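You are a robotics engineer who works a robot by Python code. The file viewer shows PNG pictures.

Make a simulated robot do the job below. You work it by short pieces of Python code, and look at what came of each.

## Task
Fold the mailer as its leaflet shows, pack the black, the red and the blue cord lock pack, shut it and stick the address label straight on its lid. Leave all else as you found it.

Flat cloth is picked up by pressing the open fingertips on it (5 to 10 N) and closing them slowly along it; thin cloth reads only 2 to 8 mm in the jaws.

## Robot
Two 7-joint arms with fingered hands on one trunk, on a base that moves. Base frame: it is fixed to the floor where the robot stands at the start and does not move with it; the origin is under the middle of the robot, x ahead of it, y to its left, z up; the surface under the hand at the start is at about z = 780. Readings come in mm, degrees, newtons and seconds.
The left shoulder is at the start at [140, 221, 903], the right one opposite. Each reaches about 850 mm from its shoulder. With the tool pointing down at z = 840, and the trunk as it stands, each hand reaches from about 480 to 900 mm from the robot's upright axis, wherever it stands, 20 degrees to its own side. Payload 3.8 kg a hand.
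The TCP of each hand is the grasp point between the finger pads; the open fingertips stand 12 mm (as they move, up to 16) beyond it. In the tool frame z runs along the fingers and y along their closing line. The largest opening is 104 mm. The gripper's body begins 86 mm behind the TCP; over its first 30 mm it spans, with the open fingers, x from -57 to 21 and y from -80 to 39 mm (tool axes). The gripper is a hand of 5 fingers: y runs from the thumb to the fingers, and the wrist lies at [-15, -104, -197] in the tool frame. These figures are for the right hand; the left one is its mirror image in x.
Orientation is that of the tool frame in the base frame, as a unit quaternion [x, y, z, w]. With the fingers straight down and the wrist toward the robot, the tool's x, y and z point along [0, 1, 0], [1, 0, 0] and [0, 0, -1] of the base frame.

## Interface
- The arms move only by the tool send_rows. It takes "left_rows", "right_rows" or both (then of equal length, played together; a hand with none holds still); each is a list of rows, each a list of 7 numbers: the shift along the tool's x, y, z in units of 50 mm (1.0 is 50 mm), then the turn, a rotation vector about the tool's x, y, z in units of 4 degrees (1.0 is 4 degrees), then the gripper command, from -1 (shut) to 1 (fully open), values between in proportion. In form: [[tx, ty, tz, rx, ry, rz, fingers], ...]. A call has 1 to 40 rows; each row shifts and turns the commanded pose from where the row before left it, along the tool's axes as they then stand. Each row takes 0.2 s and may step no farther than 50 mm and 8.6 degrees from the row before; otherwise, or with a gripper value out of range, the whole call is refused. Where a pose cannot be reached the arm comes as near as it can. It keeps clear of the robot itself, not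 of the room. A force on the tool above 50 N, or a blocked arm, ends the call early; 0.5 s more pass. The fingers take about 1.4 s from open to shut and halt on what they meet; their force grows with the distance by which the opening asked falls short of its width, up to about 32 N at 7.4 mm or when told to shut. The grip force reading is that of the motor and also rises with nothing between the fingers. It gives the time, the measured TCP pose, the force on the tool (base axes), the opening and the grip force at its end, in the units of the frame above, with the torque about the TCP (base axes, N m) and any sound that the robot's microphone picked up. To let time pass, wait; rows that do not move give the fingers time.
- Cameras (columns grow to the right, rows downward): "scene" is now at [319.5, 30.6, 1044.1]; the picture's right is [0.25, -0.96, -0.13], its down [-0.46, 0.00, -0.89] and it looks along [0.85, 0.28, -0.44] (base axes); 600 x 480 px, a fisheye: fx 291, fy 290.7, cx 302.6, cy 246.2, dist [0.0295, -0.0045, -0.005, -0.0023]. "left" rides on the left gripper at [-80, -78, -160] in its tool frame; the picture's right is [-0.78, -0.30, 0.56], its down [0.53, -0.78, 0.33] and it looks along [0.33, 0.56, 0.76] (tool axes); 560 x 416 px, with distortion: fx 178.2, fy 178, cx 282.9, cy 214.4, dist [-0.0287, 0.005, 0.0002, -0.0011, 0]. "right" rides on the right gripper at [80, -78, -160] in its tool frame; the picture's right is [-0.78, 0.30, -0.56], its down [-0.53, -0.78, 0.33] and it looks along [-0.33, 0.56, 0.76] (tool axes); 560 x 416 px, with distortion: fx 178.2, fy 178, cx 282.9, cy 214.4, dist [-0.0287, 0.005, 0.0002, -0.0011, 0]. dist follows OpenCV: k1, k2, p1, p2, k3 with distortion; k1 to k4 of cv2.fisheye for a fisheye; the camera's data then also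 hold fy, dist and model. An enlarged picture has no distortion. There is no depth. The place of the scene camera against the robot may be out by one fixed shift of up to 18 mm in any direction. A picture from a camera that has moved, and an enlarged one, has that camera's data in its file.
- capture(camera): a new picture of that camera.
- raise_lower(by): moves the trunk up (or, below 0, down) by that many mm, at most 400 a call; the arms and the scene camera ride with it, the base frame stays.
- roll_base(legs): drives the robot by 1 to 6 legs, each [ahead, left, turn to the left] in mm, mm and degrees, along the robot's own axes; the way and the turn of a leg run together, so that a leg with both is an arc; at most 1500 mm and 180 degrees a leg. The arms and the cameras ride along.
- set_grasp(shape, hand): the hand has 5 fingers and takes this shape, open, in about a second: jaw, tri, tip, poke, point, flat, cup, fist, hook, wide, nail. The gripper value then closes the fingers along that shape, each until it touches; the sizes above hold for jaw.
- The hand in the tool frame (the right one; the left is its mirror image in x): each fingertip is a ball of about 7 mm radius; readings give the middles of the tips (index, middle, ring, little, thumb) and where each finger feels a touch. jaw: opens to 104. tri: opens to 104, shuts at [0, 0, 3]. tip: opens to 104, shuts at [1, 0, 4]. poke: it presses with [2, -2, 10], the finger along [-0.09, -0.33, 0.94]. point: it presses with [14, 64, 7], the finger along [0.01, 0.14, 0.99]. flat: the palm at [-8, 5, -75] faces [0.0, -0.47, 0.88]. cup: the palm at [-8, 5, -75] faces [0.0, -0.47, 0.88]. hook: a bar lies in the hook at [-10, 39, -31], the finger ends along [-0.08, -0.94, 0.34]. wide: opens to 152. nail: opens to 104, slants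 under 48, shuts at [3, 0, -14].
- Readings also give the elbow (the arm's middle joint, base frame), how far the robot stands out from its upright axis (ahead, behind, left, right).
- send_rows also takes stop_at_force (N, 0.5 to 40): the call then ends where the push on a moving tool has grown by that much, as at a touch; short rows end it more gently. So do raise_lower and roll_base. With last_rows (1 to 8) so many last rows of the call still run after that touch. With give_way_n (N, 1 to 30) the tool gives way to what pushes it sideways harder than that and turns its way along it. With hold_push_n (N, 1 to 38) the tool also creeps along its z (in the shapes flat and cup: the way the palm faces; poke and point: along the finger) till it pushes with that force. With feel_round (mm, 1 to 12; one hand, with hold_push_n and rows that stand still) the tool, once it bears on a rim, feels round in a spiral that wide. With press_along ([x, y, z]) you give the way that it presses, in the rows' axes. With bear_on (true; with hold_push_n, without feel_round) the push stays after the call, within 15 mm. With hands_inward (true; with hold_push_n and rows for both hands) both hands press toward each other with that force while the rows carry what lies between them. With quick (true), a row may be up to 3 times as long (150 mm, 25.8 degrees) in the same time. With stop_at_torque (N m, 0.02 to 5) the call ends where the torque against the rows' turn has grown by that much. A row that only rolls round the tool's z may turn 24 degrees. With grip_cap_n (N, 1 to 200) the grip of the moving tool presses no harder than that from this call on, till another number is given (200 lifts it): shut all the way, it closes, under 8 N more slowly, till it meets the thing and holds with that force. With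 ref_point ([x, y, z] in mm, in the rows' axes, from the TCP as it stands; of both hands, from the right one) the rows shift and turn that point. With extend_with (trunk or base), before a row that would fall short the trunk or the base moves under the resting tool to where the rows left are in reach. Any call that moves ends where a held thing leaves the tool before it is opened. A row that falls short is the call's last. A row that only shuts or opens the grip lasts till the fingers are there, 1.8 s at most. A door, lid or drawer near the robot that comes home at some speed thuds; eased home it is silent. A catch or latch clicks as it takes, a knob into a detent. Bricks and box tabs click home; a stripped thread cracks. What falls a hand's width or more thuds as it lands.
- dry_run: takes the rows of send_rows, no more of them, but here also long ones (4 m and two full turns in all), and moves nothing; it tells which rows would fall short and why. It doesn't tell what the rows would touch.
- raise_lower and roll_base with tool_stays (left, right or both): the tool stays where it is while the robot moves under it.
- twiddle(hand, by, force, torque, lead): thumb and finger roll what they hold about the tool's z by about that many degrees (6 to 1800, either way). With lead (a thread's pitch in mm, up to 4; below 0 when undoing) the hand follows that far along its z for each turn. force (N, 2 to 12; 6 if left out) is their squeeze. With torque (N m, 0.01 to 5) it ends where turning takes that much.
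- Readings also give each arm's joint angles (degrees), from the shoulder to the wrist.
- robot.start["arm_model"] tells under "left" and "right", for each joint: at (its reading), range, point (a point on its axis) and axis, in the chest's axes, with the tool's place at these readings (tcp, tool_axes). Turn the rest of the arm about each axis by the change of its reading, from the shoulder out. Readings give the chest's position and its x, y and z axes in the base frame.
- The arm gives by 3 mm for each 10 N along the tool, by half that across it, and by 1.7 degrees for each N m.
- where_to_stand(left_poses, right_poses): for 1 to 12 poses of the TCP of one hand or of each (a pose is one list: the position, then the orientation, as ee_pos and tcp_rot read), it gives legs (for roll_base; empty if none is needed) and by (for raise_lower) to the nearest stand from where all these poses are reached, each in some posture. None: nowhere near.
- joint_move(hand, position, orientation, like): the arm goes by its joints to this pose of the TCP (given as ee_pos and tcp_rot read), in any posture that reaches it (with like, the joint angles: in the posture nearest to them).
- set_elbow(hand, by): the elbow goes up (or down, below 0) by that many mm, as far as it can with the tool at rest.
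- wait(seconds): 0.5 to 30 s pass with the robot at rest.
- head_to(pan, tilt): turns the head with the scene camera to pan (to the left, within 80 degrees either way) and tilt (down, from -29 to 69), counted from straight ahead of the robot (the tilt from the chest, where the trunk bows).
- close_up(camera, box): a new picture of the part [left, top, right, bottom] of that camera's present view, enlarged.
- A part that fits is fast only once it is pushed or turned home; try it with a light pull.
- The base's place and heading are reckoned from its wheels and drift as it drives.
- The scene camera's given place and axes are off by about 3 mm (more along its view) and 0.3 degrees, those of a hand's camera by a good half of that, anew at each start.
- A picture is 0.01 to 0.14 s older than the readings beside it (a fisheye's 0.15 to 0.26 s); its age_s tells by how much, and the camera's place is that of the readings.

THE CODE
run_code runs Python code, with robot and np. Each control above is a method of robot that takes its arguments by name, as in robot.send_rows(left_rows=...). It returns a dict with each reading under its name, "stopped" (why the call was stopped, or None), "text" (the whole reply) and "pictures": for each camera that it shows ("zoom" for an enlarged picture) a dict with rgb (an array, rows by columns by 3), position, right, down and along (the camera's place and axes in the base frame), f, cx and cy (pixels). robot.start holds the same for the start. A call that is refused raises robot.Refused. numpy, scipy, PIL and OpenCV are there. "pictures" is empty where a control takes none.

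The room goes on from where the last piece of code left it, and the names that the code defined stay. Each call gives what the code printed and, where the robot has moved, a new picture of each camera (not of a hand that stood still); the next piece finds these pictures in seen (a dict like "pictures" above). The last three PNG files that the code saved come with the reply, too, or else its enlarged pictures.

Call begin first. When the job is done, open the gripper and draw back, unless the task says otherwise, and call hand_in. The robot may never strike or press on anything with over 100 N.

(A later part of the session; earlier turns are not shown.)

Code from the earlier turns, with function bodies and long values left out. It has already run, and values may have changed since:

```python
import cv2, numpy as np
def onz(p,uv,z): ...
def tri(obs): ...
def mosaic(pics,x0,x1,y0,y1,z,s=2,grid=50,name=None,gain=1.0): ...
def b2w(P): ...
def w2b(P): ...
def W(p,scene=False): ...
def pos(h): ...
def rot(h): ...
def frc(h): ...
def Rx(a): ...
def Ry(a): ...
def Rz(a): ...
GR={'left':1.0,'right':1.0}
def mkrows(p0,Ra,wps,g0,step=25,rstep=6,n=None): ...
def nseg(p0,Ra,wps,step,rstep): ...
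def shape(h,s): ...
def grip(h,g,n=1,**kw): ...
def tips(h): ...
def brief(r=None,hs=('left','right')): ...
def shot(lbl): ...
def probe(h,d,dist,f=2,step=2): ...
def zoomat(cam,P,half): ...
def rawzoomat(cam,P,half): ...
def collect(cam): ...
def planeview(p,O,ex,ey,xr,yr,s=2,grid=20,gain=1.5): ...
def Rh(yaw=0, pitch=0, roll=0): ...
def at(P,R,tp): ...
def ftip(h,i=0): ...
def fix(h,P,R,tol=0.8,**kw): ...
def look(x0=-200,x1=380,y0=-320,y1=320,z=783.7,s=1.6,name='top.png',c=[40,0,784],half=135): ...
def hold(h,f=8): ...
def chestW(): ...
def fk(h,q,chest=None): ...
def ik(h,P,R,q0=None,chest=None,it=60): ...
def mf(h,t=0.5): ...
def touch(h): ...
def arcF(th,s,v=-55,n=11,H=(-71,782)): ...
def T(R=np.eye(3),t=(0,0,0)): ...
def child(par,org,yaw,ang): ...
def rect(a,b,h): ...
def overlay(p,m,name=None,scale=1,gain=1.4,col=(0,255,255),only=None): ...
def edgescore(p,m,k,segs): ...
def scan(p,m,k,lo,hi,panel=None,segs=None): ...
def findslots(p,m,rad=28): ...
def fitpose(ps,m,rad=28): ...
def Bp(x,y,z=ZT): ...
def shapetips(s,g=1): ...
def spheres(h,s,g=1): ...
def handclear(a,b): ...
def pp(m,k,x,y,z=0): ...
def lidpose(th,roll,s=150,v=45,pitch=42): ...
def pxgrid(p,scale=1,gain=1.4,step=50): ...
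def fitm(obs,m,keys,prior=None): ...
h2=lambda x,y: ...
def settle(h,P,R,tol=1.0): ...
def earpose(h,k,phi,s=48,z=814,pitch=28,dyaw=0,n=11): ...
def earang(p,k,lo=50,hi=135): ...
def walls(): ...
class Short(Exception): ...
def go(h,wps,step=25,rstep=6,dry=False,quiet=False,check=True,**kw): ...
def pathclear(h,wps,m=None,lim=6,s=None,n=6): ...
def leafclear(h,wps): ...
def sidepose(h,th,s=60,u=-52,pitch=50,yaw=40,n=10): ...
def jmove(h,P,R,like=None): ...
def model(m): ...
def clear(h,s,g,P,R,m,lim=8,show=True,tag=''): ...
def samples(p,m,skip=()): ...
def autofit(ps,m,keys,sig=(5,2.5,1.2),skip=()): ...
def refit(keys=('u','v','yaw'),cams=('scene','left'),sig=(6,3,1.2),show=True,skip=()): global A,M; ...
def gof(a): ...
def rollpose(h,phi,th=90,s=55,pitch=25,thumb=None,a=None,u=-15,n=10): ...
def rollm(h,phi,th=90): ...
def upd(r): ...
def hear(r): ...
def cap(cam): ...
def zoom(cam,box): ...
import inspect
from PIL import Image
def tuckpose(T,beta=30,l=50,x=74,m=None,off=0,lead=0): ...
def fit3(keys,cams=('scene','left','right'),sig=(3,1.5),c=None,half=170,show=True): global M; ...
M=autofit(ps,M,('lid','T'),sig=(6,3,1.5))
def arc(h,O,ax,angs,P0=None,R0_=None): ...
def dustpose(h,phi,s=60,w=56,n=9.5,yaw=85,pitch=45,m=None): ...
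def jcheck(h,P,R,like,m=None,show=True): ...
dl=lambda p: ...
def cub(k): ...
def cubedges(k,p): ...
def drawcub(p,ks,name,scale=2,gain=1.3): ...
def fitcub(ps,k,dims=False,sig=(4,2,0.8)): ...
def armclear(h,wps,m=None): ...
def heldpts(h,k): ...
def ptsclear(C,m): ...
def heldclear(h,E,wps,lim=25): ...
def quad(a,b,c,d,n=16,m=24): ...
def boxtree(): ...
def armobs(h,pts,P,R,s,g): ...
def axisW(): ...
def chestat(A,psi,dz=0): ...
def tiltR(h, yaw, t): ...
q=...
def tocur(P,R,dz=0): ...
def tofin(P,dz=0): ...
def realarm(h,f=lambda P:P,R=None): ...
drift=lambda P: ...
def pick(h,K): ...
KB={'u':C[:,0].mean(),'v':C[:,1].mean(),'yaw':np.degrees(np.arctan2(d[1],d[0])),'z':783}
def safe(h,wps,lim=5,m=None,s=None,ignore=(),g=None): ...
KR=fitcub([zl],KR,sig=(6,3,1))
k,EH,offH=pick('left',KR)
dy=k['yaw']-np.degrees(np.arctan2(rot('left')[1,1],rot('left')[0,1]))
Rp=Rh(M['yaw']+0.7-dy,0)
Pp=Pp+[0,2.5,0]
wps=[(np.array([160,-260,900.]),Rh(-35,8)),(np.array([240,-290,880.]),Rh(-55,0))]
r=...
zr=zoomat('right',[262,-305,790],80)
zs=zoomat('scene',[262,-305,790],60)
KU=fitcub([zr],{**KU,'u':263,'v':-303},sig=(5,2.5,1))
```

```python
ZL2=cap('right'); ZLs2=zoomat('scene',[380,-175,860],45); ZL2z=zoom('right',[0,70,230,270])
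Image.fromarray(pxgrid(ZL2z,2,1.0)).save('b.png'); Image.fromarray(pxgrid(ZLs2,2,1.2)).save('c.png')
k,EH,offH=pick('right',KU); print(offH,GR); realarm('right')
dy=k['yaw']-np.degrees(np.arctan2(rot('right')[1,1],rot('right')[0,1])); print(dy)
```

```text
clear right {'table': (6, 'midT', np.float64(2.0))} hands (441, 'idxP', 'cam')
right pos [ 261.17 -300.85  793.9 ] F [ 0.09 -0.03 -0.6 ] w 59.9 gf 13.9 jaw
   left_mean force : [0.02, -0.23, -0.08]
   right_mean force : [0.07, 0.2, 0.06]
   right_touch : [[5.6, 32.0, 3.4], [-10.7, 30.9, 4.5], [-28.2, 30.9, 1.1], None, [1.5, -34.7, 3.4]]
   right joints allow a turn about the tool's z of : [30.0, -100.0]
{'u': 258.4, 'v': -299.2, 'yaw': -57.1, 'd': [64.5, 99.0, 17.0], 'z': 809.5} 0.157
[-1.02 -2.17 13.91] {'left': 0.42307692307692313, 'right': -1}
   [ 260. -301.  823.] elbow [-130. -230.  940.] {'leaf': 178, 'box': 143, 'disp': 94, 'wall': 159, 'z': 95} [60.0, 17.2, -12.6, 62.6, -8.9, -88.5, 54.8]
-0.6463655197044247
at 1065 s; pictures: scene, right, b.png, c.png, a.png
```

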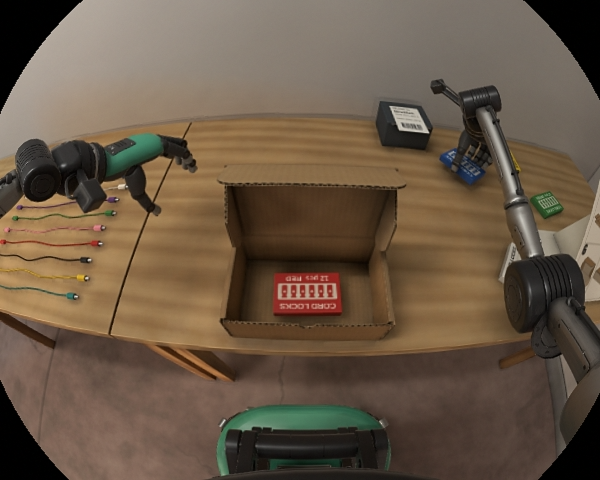

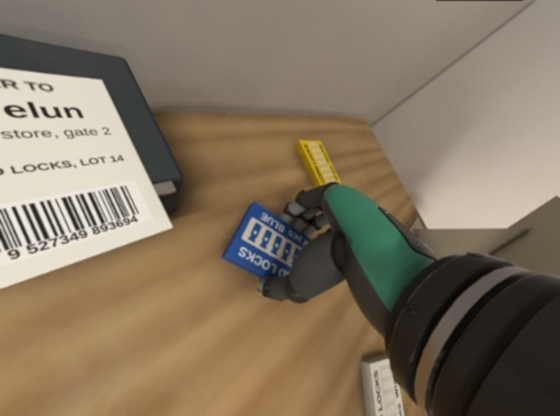

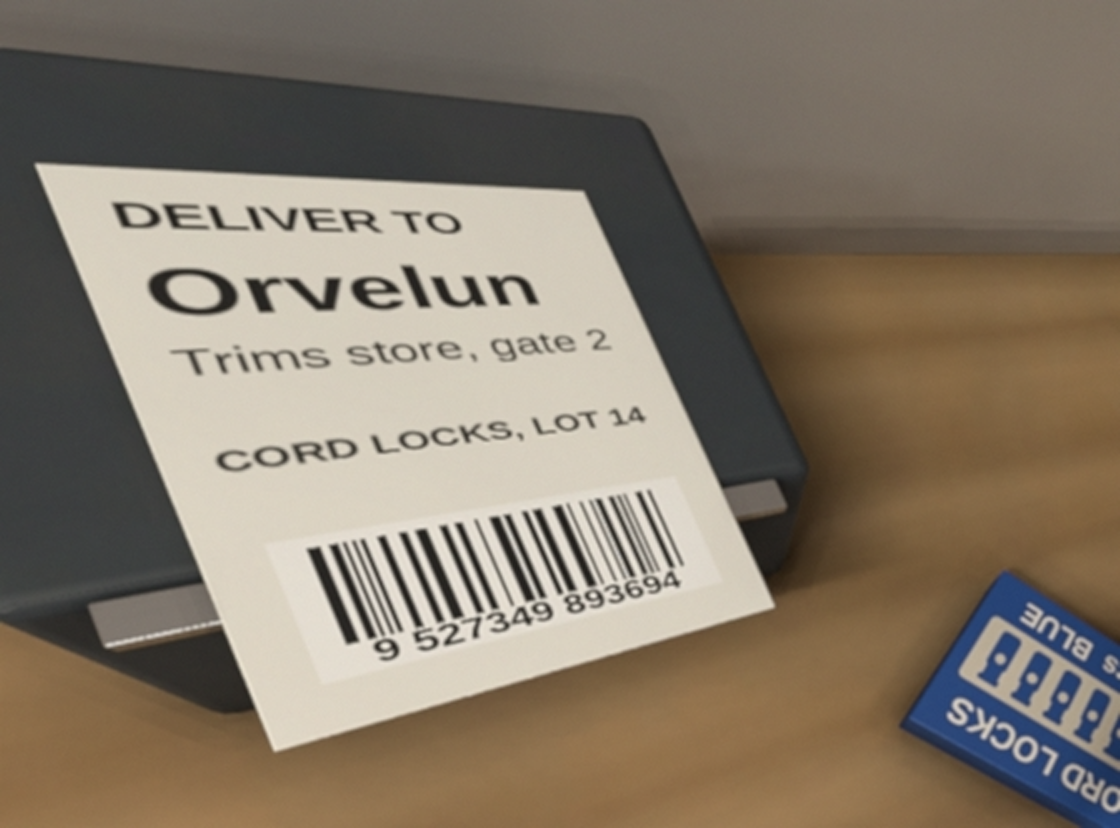

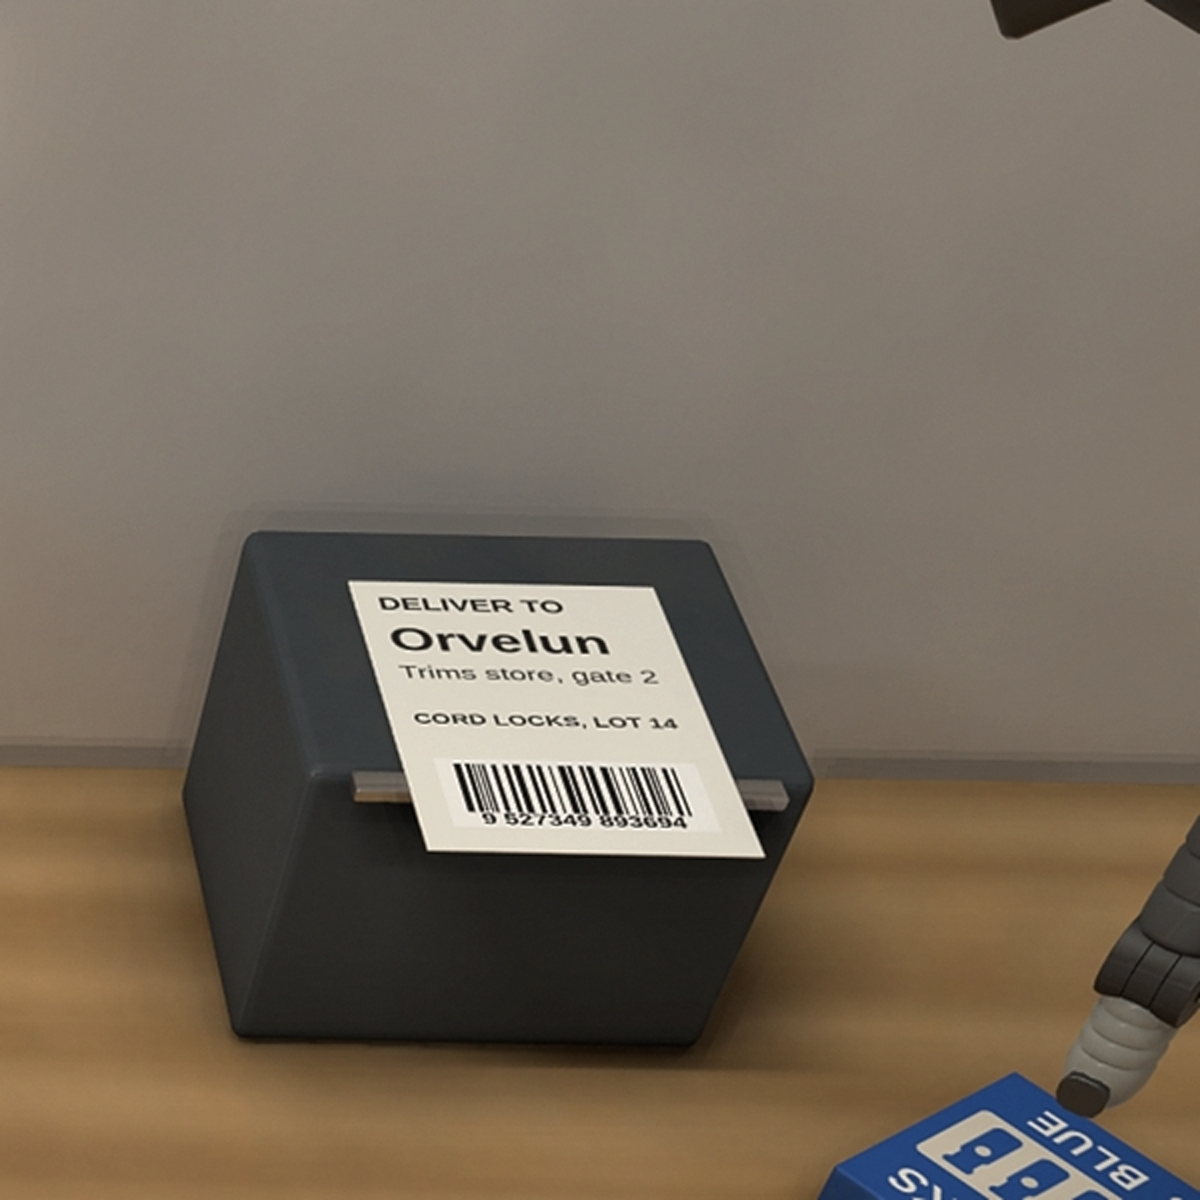

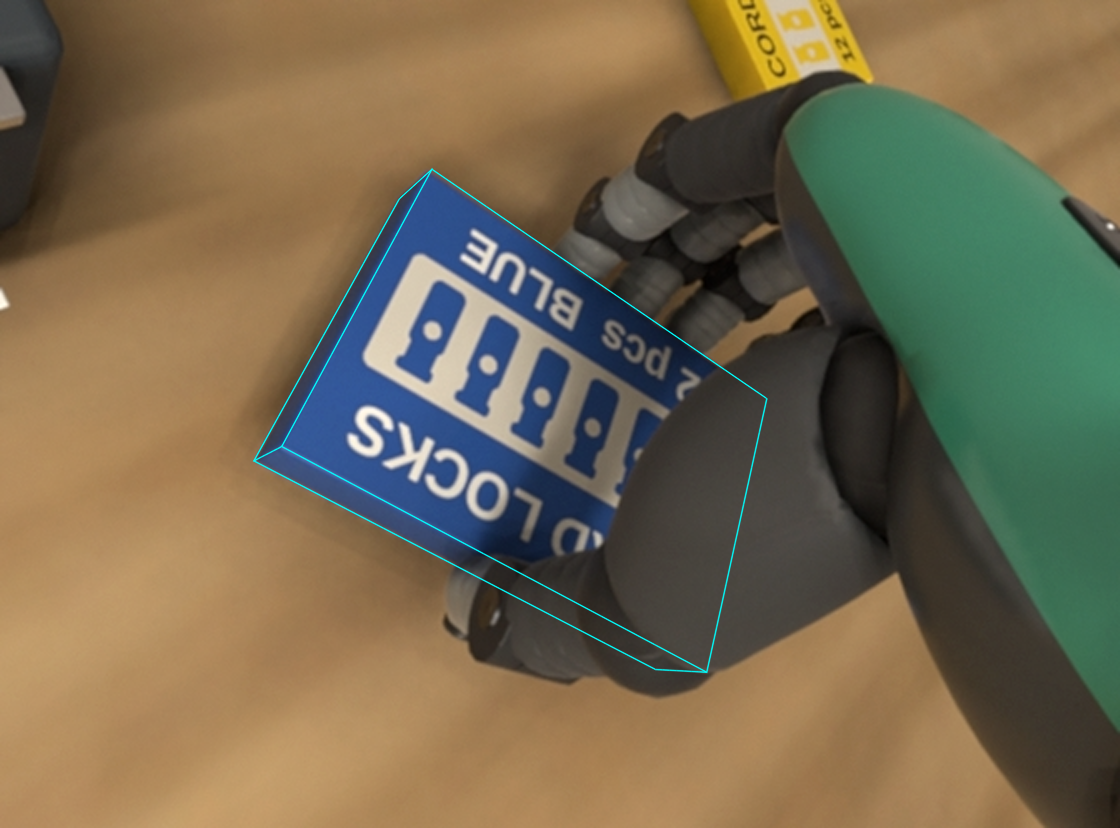

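```python
wps=[(np.array([230,-285,880.]),Rh(-50,0)),(np.array([120,-230,892.]),Rh(-15,0))]
safe('right',wps,g=gof(40)); r=go('right',wps,step=20); realarm('right')
r=upd(robot.roll_base(legs=[[-150,0,0]])); print(r['stopped'],axisW(),pos('left'),pos('right'))
r=upd(robot.set_elbow(hand='right',by=90)); realarm('right')
pm=fit3(('u','v','yaw'),cams=('scene','right','left'),show=False); BT=boxtree(); overlay(pm[1],M,'a.png',2)
zs=zoomat('scene',Bp(0,0,817),70); zr=zoomat('right',Bp(0,0,817),70)
KS={'u':M['u']-1.5,'v':M['v']+1,'yaw':0,'z':800}
drawcub(zs,[KS],'b.png'); drawcub(zr,[KS],'c.png')
```

```text
clear right {} hands (378, 'idxP', 'cam')
right pos [ 120.44 -231.9   889.6 ] F [ 1.45 -0.06  0.  ] w 59.9 gf 14.2 jaw
   right_touch : [[5.9, 30.9, 4.2], [-11.0, 30.7, 3.6], [-27.7, 30.7, 0.3], None, [-0.3, -34.3, 3.1]]
   right joints allow a turn about the tool's z of : [100.0, -200.0]
   err [ 0.44 -1.9  -2.4 ] 0.1 deg
   [ 120. -232.  890.] elbow [-230. -289.  880.] {'leaf': 166, 'box': 103, 'disp': 201, 'wall': 305, 'z': 35} [34.7, 28.8, -3.1, 115.5, 18.5, -101.0, 25.2]
None (array([-574.81,   68.09]), 0.5) [-65.06 292.36 898.2 ] [ -21.67 -229.2   887.3 ]
   [ -25. -229.  890.] elbow [-387. -383.  963.] {'leaf': 159, 'box': 100, 'disp': 345, 'wall': 450, 'z': 118} [42.7, 54.8, -22.6, 115.7, 38.8, -89.7, 46.4]
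{'u': -55.6, 'v': 73.0, 'yaw': -1.1} score 0.054
at 1071 s; pictures: scene, right, left, a.png, b.png, c.png
```

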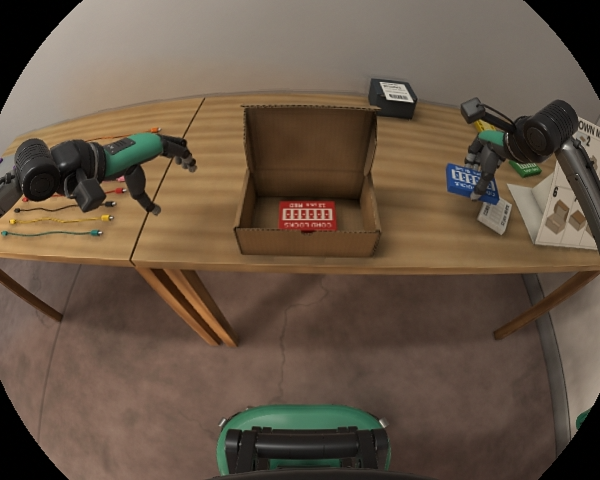

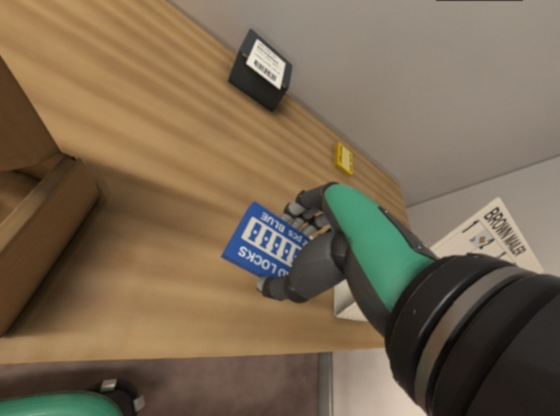

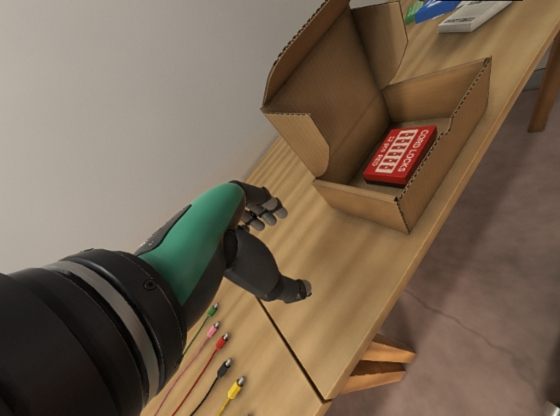

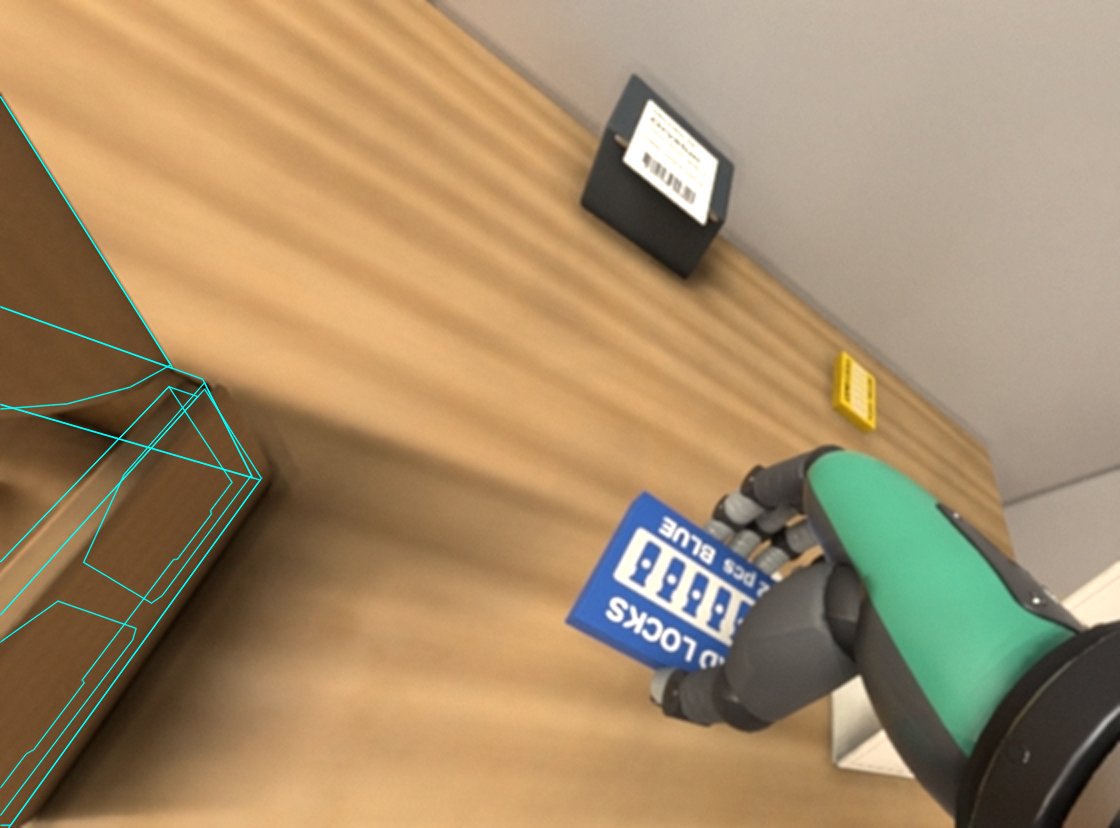

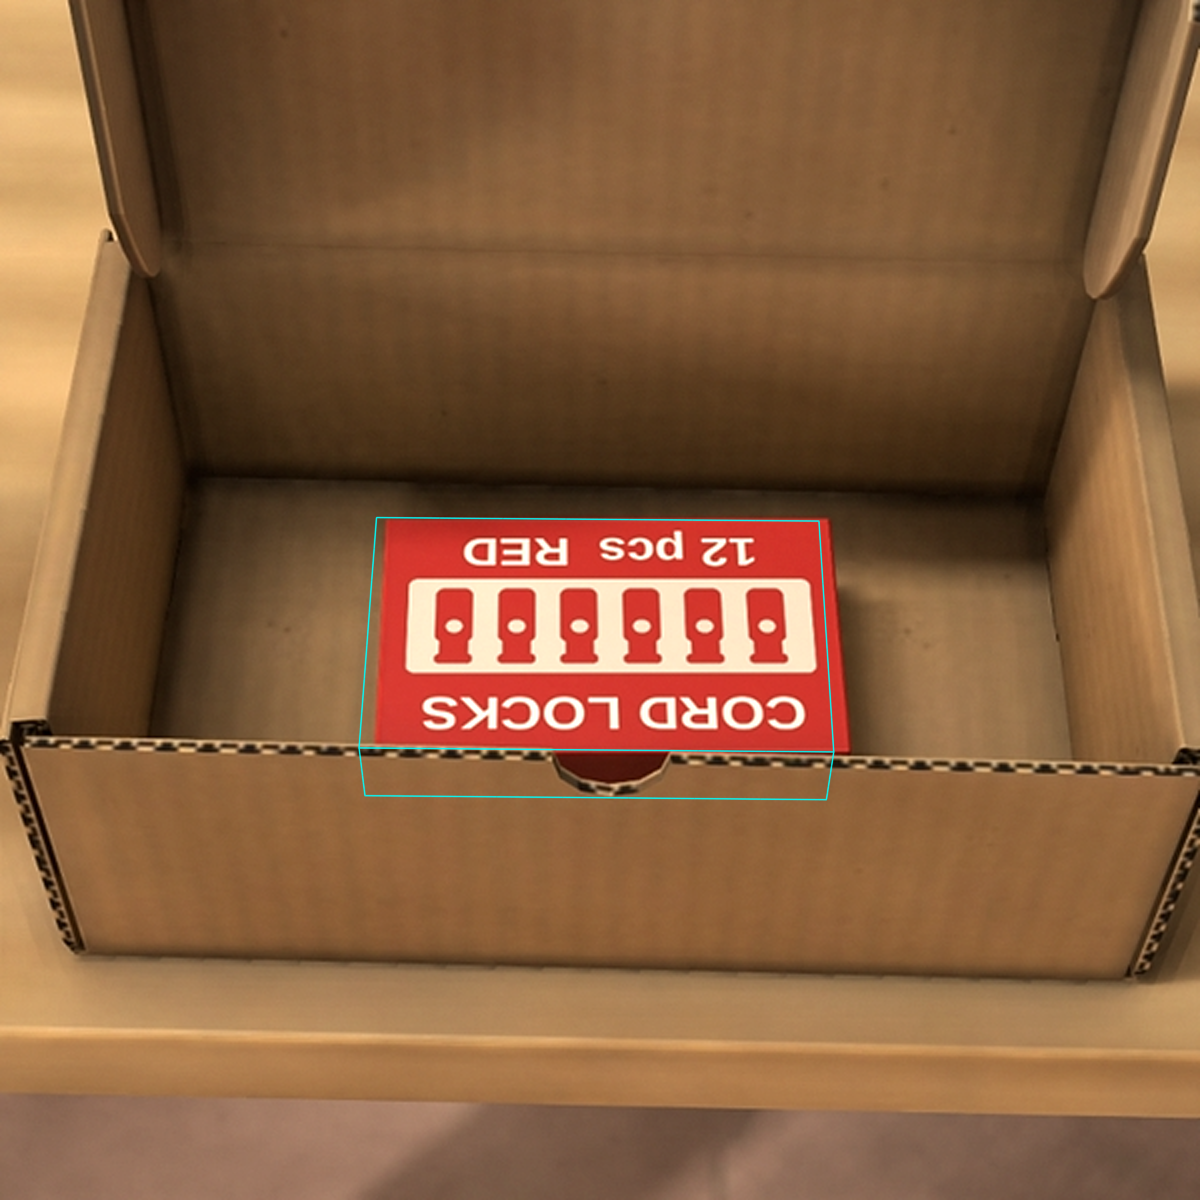

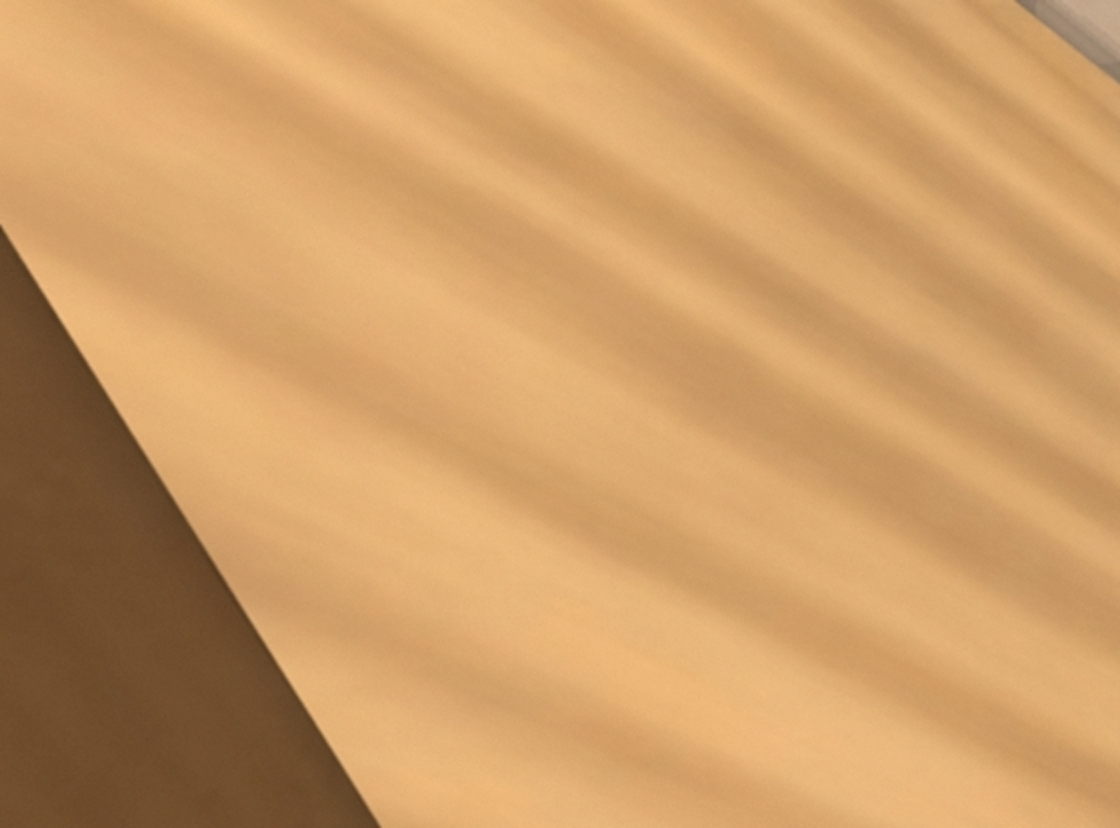

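```python
M.update(v=71.5,u=-56.5)
r=go('left',[(np.array([-60,350,900.]),Rh(-40,15))],quiet=True)
Rp=Rh(0-dy,0); Pp=np.array([-59,71,817.])-Rp@offH; print(Pp)
wps=[(np.array([-90,-160,893.]),Rh(5,0)),(np.array([-130,-100,893.]),Rh(10,0)),(np.array([-130,30,893.]),Rh(5,0)),(np.r_[Pp[0]-40,Pp[1],890],Rp),(np.r_[Pp[0]-4,Pp[1],884],Rp)]
safe('right',wps,g=gof(40)); w=heldclear('right',EH,wps)
assert GR['right']==-1
r=go('right',wps,step=20); settle('right',*wps[-1]); realarm('right')
r=go('right',[(Pp+[-1,0,12],Rp)],step=10,stop_at_force=3)
if not r['stopped']: r=probe('right',[0,0,-1],20,f=2)
print(Pp,pos('right'))
pm=fit3((),cams=('right','left'),c=Bp(0,0,830),half=110)
```

```text
[-56.84  72.05 830.91]
clear right {} hands (169, 'cam', 'cam')
held {'R': 22, 'R1': 21, 'F': 18, 'R2': 22}
right pos [-60.37  72.96 883.1 ] F [ 0.35  0.1  -0.1 ] w 59.7 gf 14.1 jaw
   right_touch : [[7.4, 30.9, 4.4], [-11.0, 31.4, 3.7], [-27.4, 30.6, 0.5], None, [0.2, -33.3, 2.7]]
   right joints allow a turn about the tool's z of : [20.0, -220.0]
   err [ 0.47  0.91 -0.9 ] 0.3 deg
   [-62.  73. 884.] elbow [-277. -213.  928.] {'leaf': 266, 'box': 33, 'disp': 414, 'wall': 485, 'z': 83} [59.9, 17.1, -52.6, 111.4, 20.6, -104.3, 57.1]
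right pos [-55.53  71.03 843.5 ] F [-0.76 -0.38 -0.6 ] w 58.0 gf 14.1 jaw
   right_touch : [[6.5, 32.0, 4.4], [-11.2, 30.0, 3.7], [-27.3, 31.0, 1.0], None, [1.2, -33.5, 3.2]]
   right joints allow a turn about the tool's z of : [30.0, -220.0]
   err [ 2.31 -1.01  0.59] 0.5 deg
STOPPED stopped in row 10 (right hand): the force on the tool changed by as much as was asked; the commanded pose now lies on the row's line, as far along as the tool got
probe stopped in row 10 (right hand): the force on the tool changed by as much as was asked; the commanded pose now lies on the row's line, as far along as the tool got pos [-55.85  71.98 828.2 ] F [-0.22 -0.98  0.4 ] tip [-20.31  78.76 824.13]
[-56.84  72.05 830.91] [-55.85  71.98 828.2 ]
at 1082 s; pictures: scene, right, left, a.png, b.png
```

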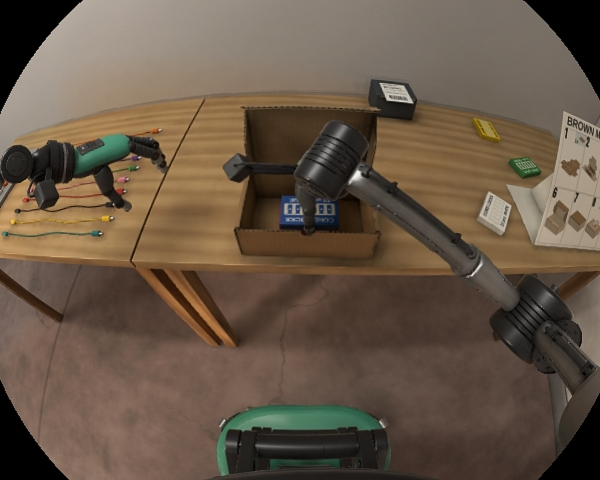

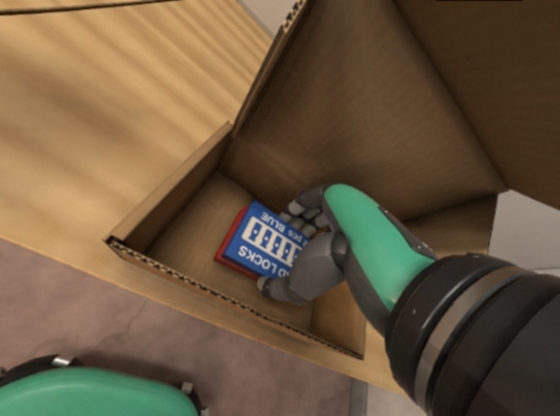

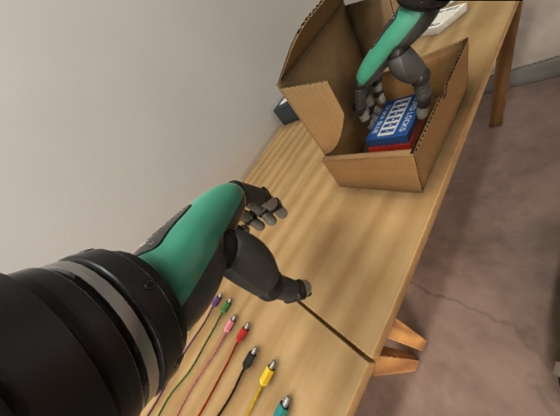

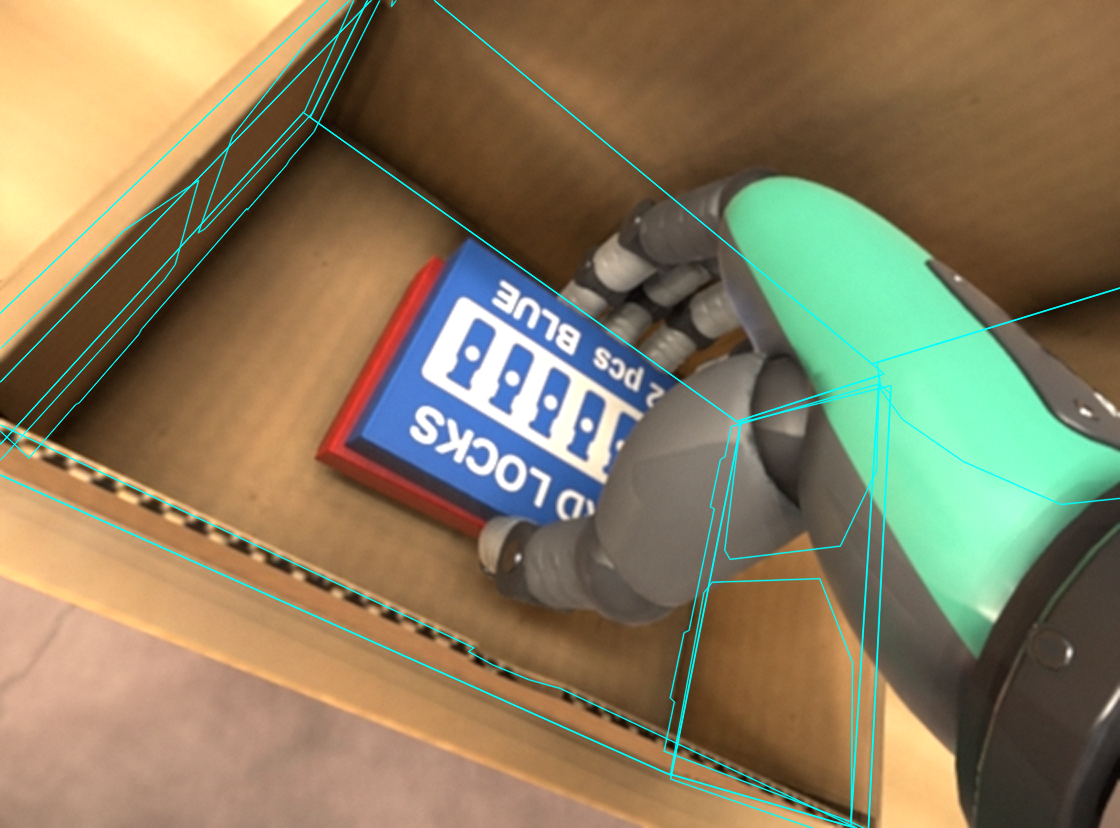

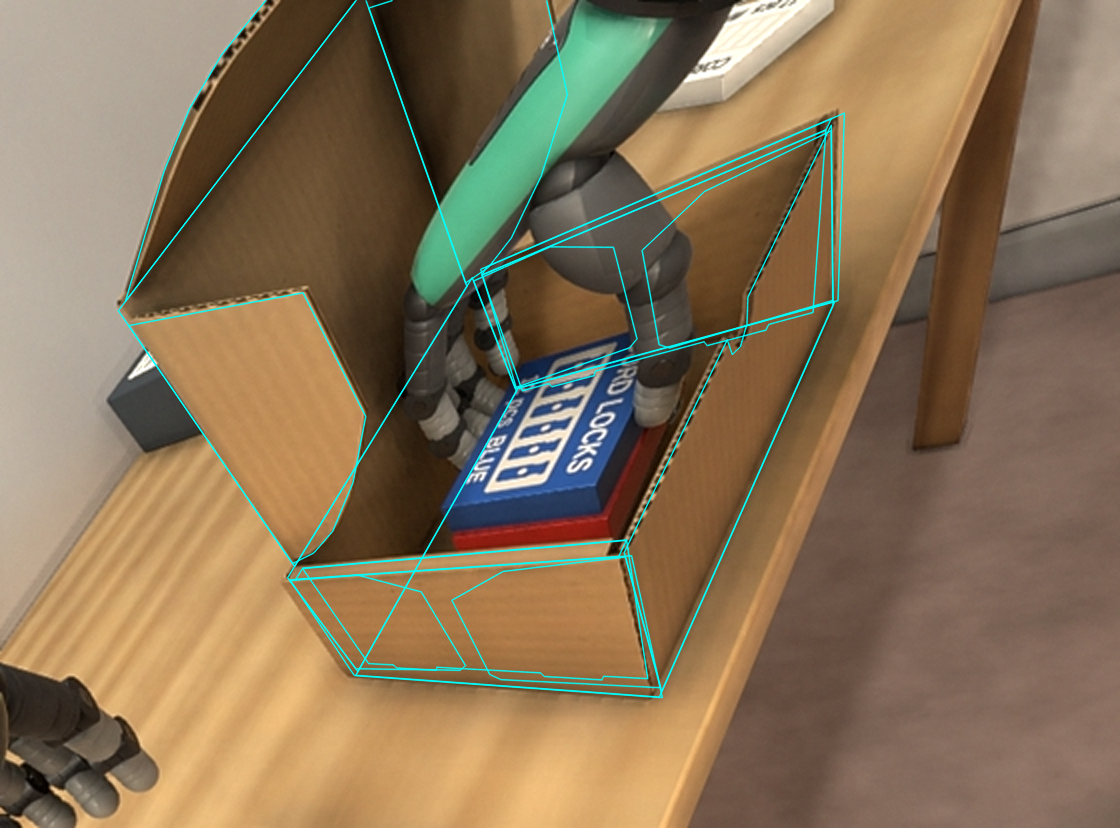

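```python
r=grip('right',gof(44),6); print(touch('right'))
p=pos('right')
wps=[(p+[-1,0,18],Rp),(p+[-6,0,55],Rp),(p+[-45,0,65],Rp),(np.array([-135,20,897.]),Rh(10,0)),(np.array([-135,-90,897.]),Rh(25,5)),(np.array([-80,-170,900.]),Rh(40,15))]
safe('right',wps,ignore=('base','table')); r=go('right',wps,step=15,grip_cap_n=200); realarm('right')
pm=fit3(('u','v','yaw'),cams=('scene','right','left'),c=Bp(0,0,870),half=130)
```

```text
None
clear right {'F': (12, 'thM+', np.float64(0.5))} hands (170, 'cam', 'cam')
right pos [ -79.26 -171.68  900.5 ] F [-0.16  0.47  0.1 ] w 72.6 gf 0.0 jaw
   right joints allow a turn about the tool's z of : [150.0, -180.0]
   err [ 0.74 -1.68  0.5 ] 0.7 deg
   [ -79. -172.  900.] elbow [-474. -426. 1003.] {'leaf': 222, 'box': 105, 'disp': 367, 'wall': 479, 'z': 158} [10.3, 69.9, 2.5, 124.0, 81.1, -51.2, -9.4]
{'u': -56.1, 'v': 70.8, 'yaw': -0.7} score 0.056
at 1090 s; pictures: scene, right, a.png, b.png, c.png
```

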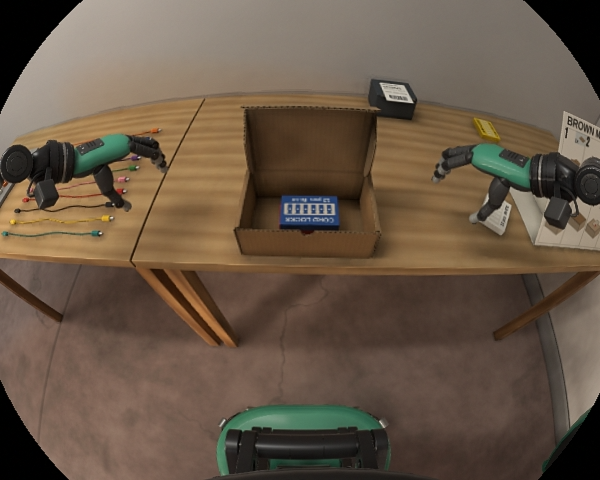

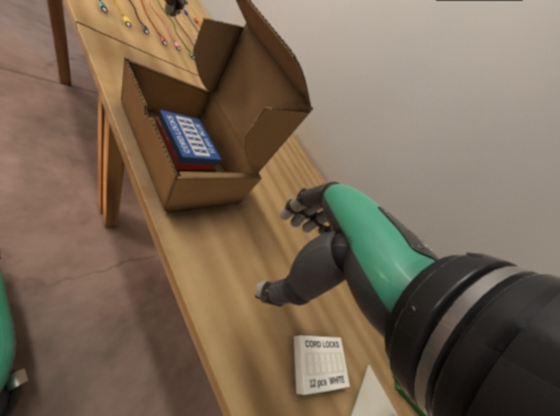

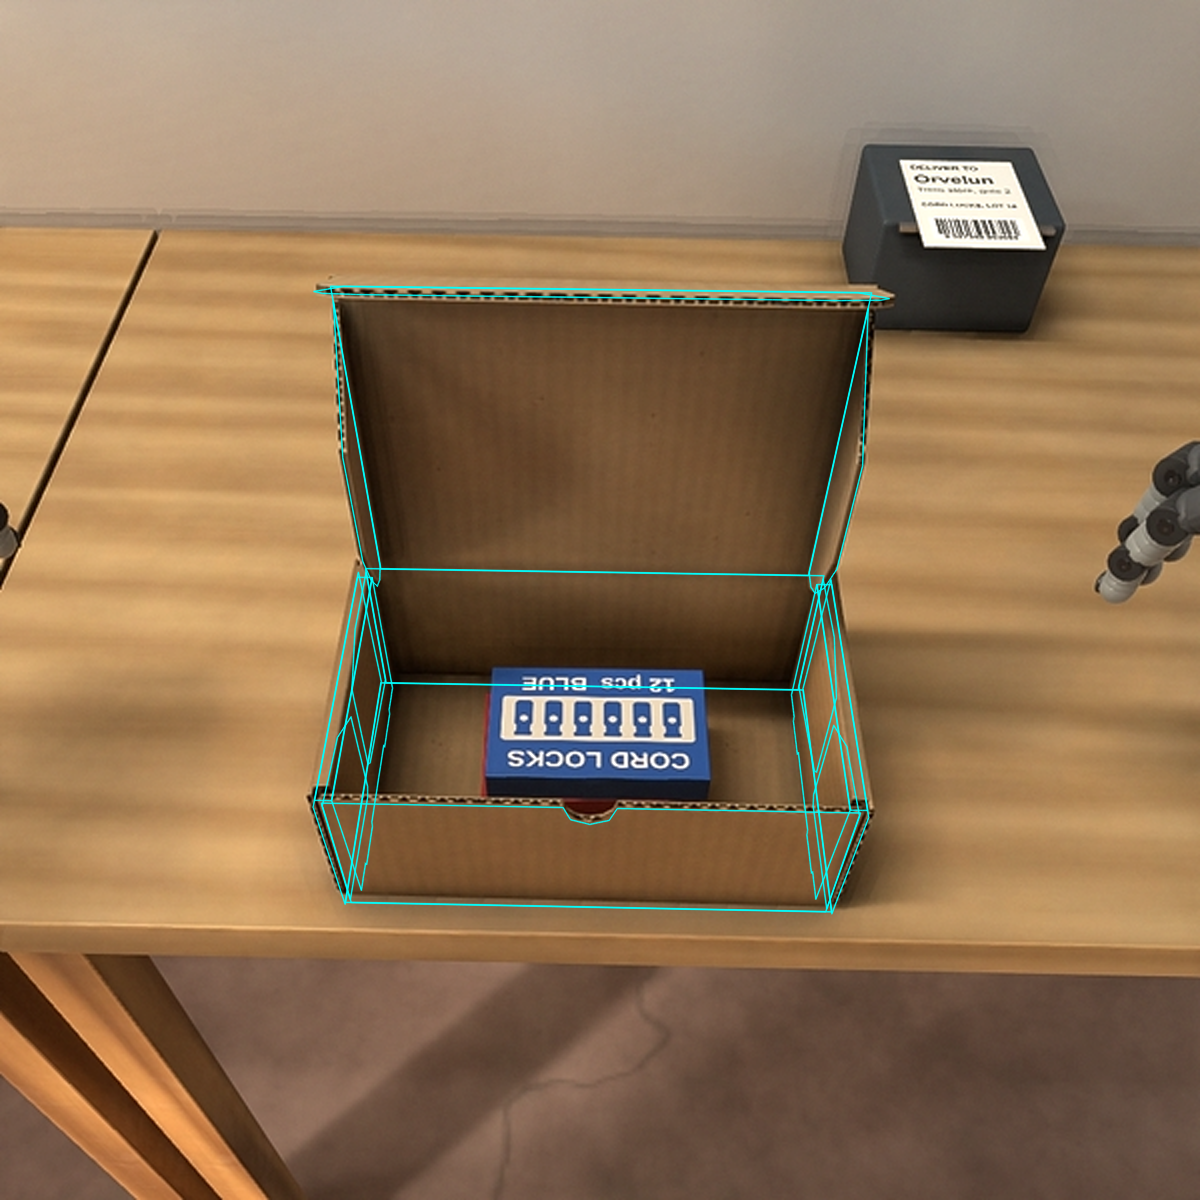

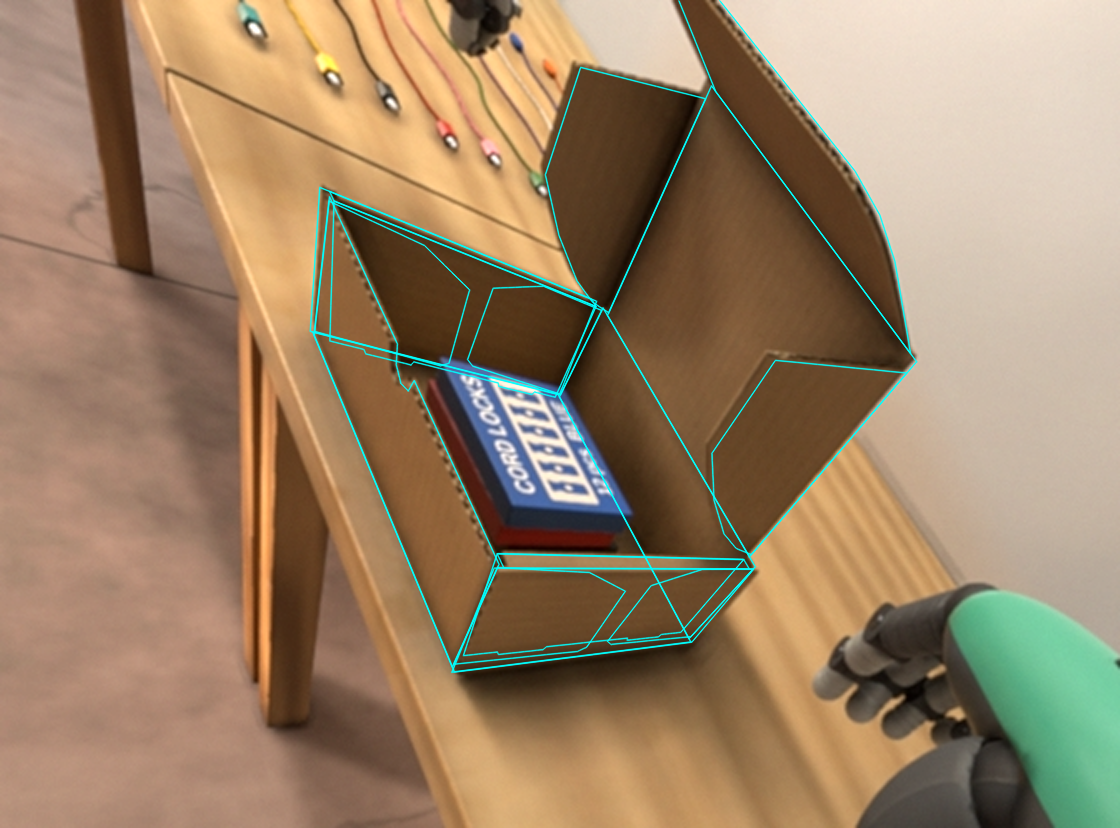

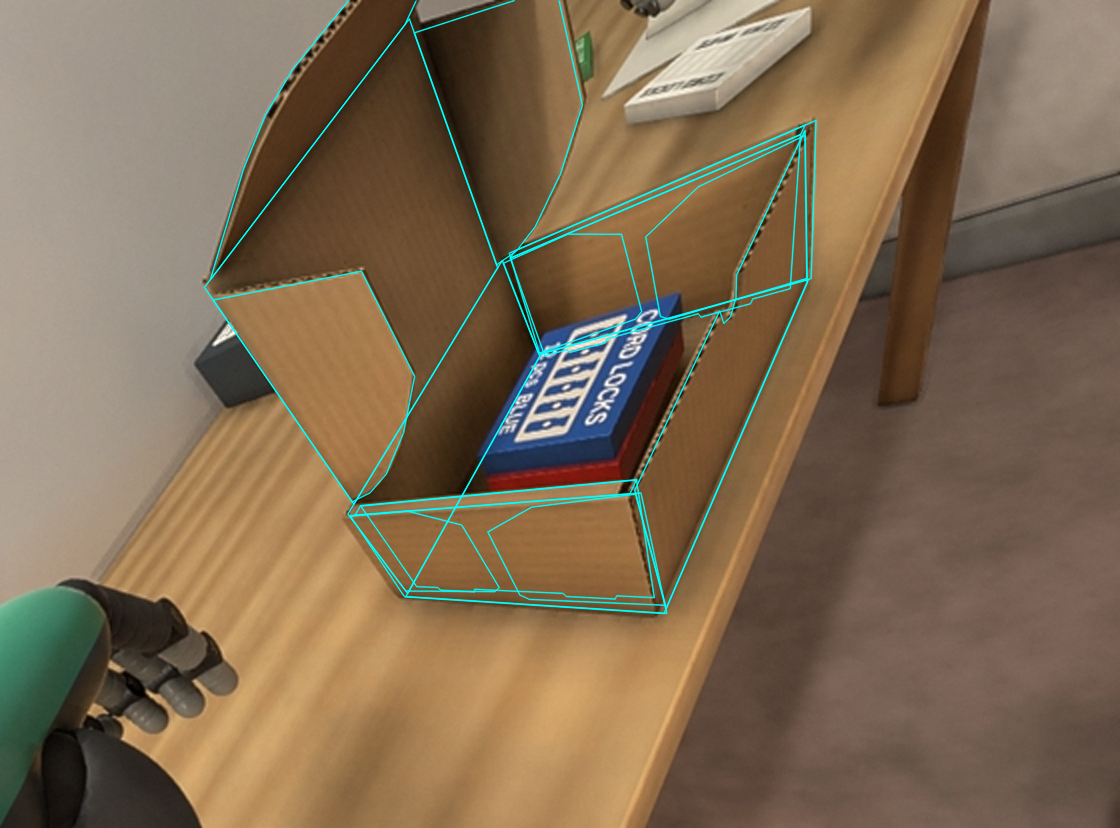

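```python
def ridgepose(z=0,t=35,vv=112,uu=-8):
    R=tiltR('left',M['yaw'],-t); return Bp(uu,vv,864+z)-R[:,2]*3.3,R
def roof(al,T,d=30,l=45,gapT=0,gapL=0,v=-5,B=89,m=None):
    # fingertips on the lid d behind the tuck crease, thumb on the tuck l below it; returns pose, grip and the model
    m={**(M if m is None else m),'B':B,'lid':180-B-al,'T':T}
    f=pp(m,'lid',-v,134-d,-8.5-gapL); t=pp(m,'T',-v,l,-8.5-gapT)
    y=f-t; a=np.linalg.norm(y)/2; y/=2*a; x=Rz(M['yaw'])@[0,1,0]; R=np.c_[x,y,np.cross(x,y)]
    return ((f+t)/2-R[:,2]*3.5,R,gof(a)),m,a,np.degrees(np.arcsin(y[2]))
def lidtip(al,pitch,d=22,v=-5,B=89,a=59,gap=0):
    m={**M,'B':B,'lid':180-B-al}; R=Rh(M['yaw'],pitch)
    return (pp(m,'lid',-v,134-d,-8.5-gap)-R@[0,a,3.5],R,gof(a)),m
HP=ridgepose(); gL=gof(45); Lh=('tip',gL,*HP)
for al,T in ((92,65),(70,65),(50,65),(35,100),(0,90)):
    clear('left','tip',gL,*HP,{**M,'B':89,'lid':91-al,'T':T},lim=25,tag='L al%d'%al)
q=None
for al,pitch in ((92,-12),(80,-10),(65,-5),(52,0),(42,0)):
    (P,R,g),m=lidtip(al,pitch,B=86 if al>85 else 89); clear('right','jaw',g,P,R,m,lim=14,tag='al%d'%al); q,e1,e2,pts=ik('right',P,R,q); print('     ',P.round(),q.round(),round(e1),handclear(Lh,('jaw',g,P,R)))
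for al,T in ((42,66),(42,90),(40,111),(31,111),(24,111)):
    (P,R,g),m,a,pt=roof(al,T); clear('right','jaw',g,P,R,m,lim=14,tag='roof%d %d'%(al,T)); q,e1,e2,pts=ik('right',P,R,q); print('     a %.0f pitch %.0f'%(a,pt),P.round(),q.round(),round(e1),handclear(Lh,('jaw',g,P,R)),'tip',(pp(m,'T',0,70,-1.5)-Bp(0,0,780)).round())
```

```text
Traceback (most recent call last):
  File "code158", line 14, in <module>
    clear('left','tip',gL,*HP,{**M,'B':89,'lid':91-al,'T':T},lim=25,tag='L al%d'%al)
    ~~~~~^^^^^^^^^^^^^^^^^^^^^^^^^^^^^^^^^^^^^^^^^^^^^^^^^^^^^^^^^^^^^^^^^^^^^^^^^^^
  File "code72", line 8, in clear
    F,PP=model(m)
         ~~~~~^^^
  File "code72", line 4, in model
    def model(m): return _model({**m,'z':m.get('z',0)-2.0})   # outlines on the board's mid plane
                         ~~~~~~^^^^^^^^^^^^^^^^^^^^^^^^^^^^
  File "code27", line 10, in model
    B=T(Rz(g('yaw'))@Ry(g('pitch'))@Rx(g('roll')),[g('u'),g('v'),ZT+g('z')]); F={'base':B}; O={'base':[(-68.5,-112),(68.5,-112),(68.5,112),(-68.5,112)]}
TypeError: 'int' object is not callable
at 1090 s; pictures: none, as the robot has not moved
```

```python
def T(R,t):
    X_=np.eye(4); X_[:3,:3]=R; X_[:3,3]=t; return X_
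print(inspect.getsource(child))
for al,tk in ((92,65),(70,65),(50,65),(35,100),(0,90)):
    clear('left','tip',gL,*HP,{**M,'B':89,'lid':91-al,'T':tk},lim=25,tag='L al%d'%al)
q=None
for al,pitch in ((92,-12),(80,-10),(65,-5),(52,0),(42,0)):
    (P,R,g),m=lidtip(al,pitch,B=86 if al>85 else 89); clear('right','jaw',g,P,R,m,lim=14,tag='al%d'%al); q,e1,e2,pts=ik('right',P,R,q); print('     ',P.round(),q.round(),round(e1),handclear(Lh,('jaw',g,P,R)))
for al,tk in ((42,66),(42,90),(40,111),(31,111),(24,111)):
    (P,R,g),m,a,pt=roof(al,tk); clear('right','jaw',g,P,R,m,lim=14,tag='roof%d %d'%(al,tk)); q,e1,e2,pts=ik('right',P,R,q); print('     a %.0f pitch %.0f'%(a,pt),P.round(),q.round(),round(e1),handclear(Lh,('jaw',g,P,R)),'tip',(pp(m,'T',0,70,-1.5)-Bp(0,0,780)).round())
```

```text
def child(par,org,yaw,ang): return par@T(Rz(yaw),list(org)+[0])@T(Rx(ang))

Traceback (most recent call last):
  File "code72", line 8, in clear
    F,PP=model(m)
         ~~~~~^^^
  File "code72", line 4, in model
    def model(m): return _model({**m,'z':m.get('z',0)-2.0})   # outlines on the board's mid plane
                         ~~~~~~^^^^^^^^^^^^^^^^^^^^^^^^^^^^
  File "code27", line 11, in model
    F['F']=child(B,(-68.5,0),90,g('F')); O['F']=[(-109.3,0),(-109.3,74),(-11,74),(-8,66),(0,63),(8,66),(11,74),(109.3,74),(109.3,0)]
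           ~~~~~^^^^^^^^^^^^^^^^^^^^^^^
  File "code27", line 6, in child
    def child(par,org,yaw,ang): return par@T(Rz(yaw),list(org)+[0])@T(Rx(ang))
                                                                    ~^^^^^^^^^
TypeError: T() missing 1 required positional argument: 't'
at 1090 s; pictures: none, as the robot has not moved
```

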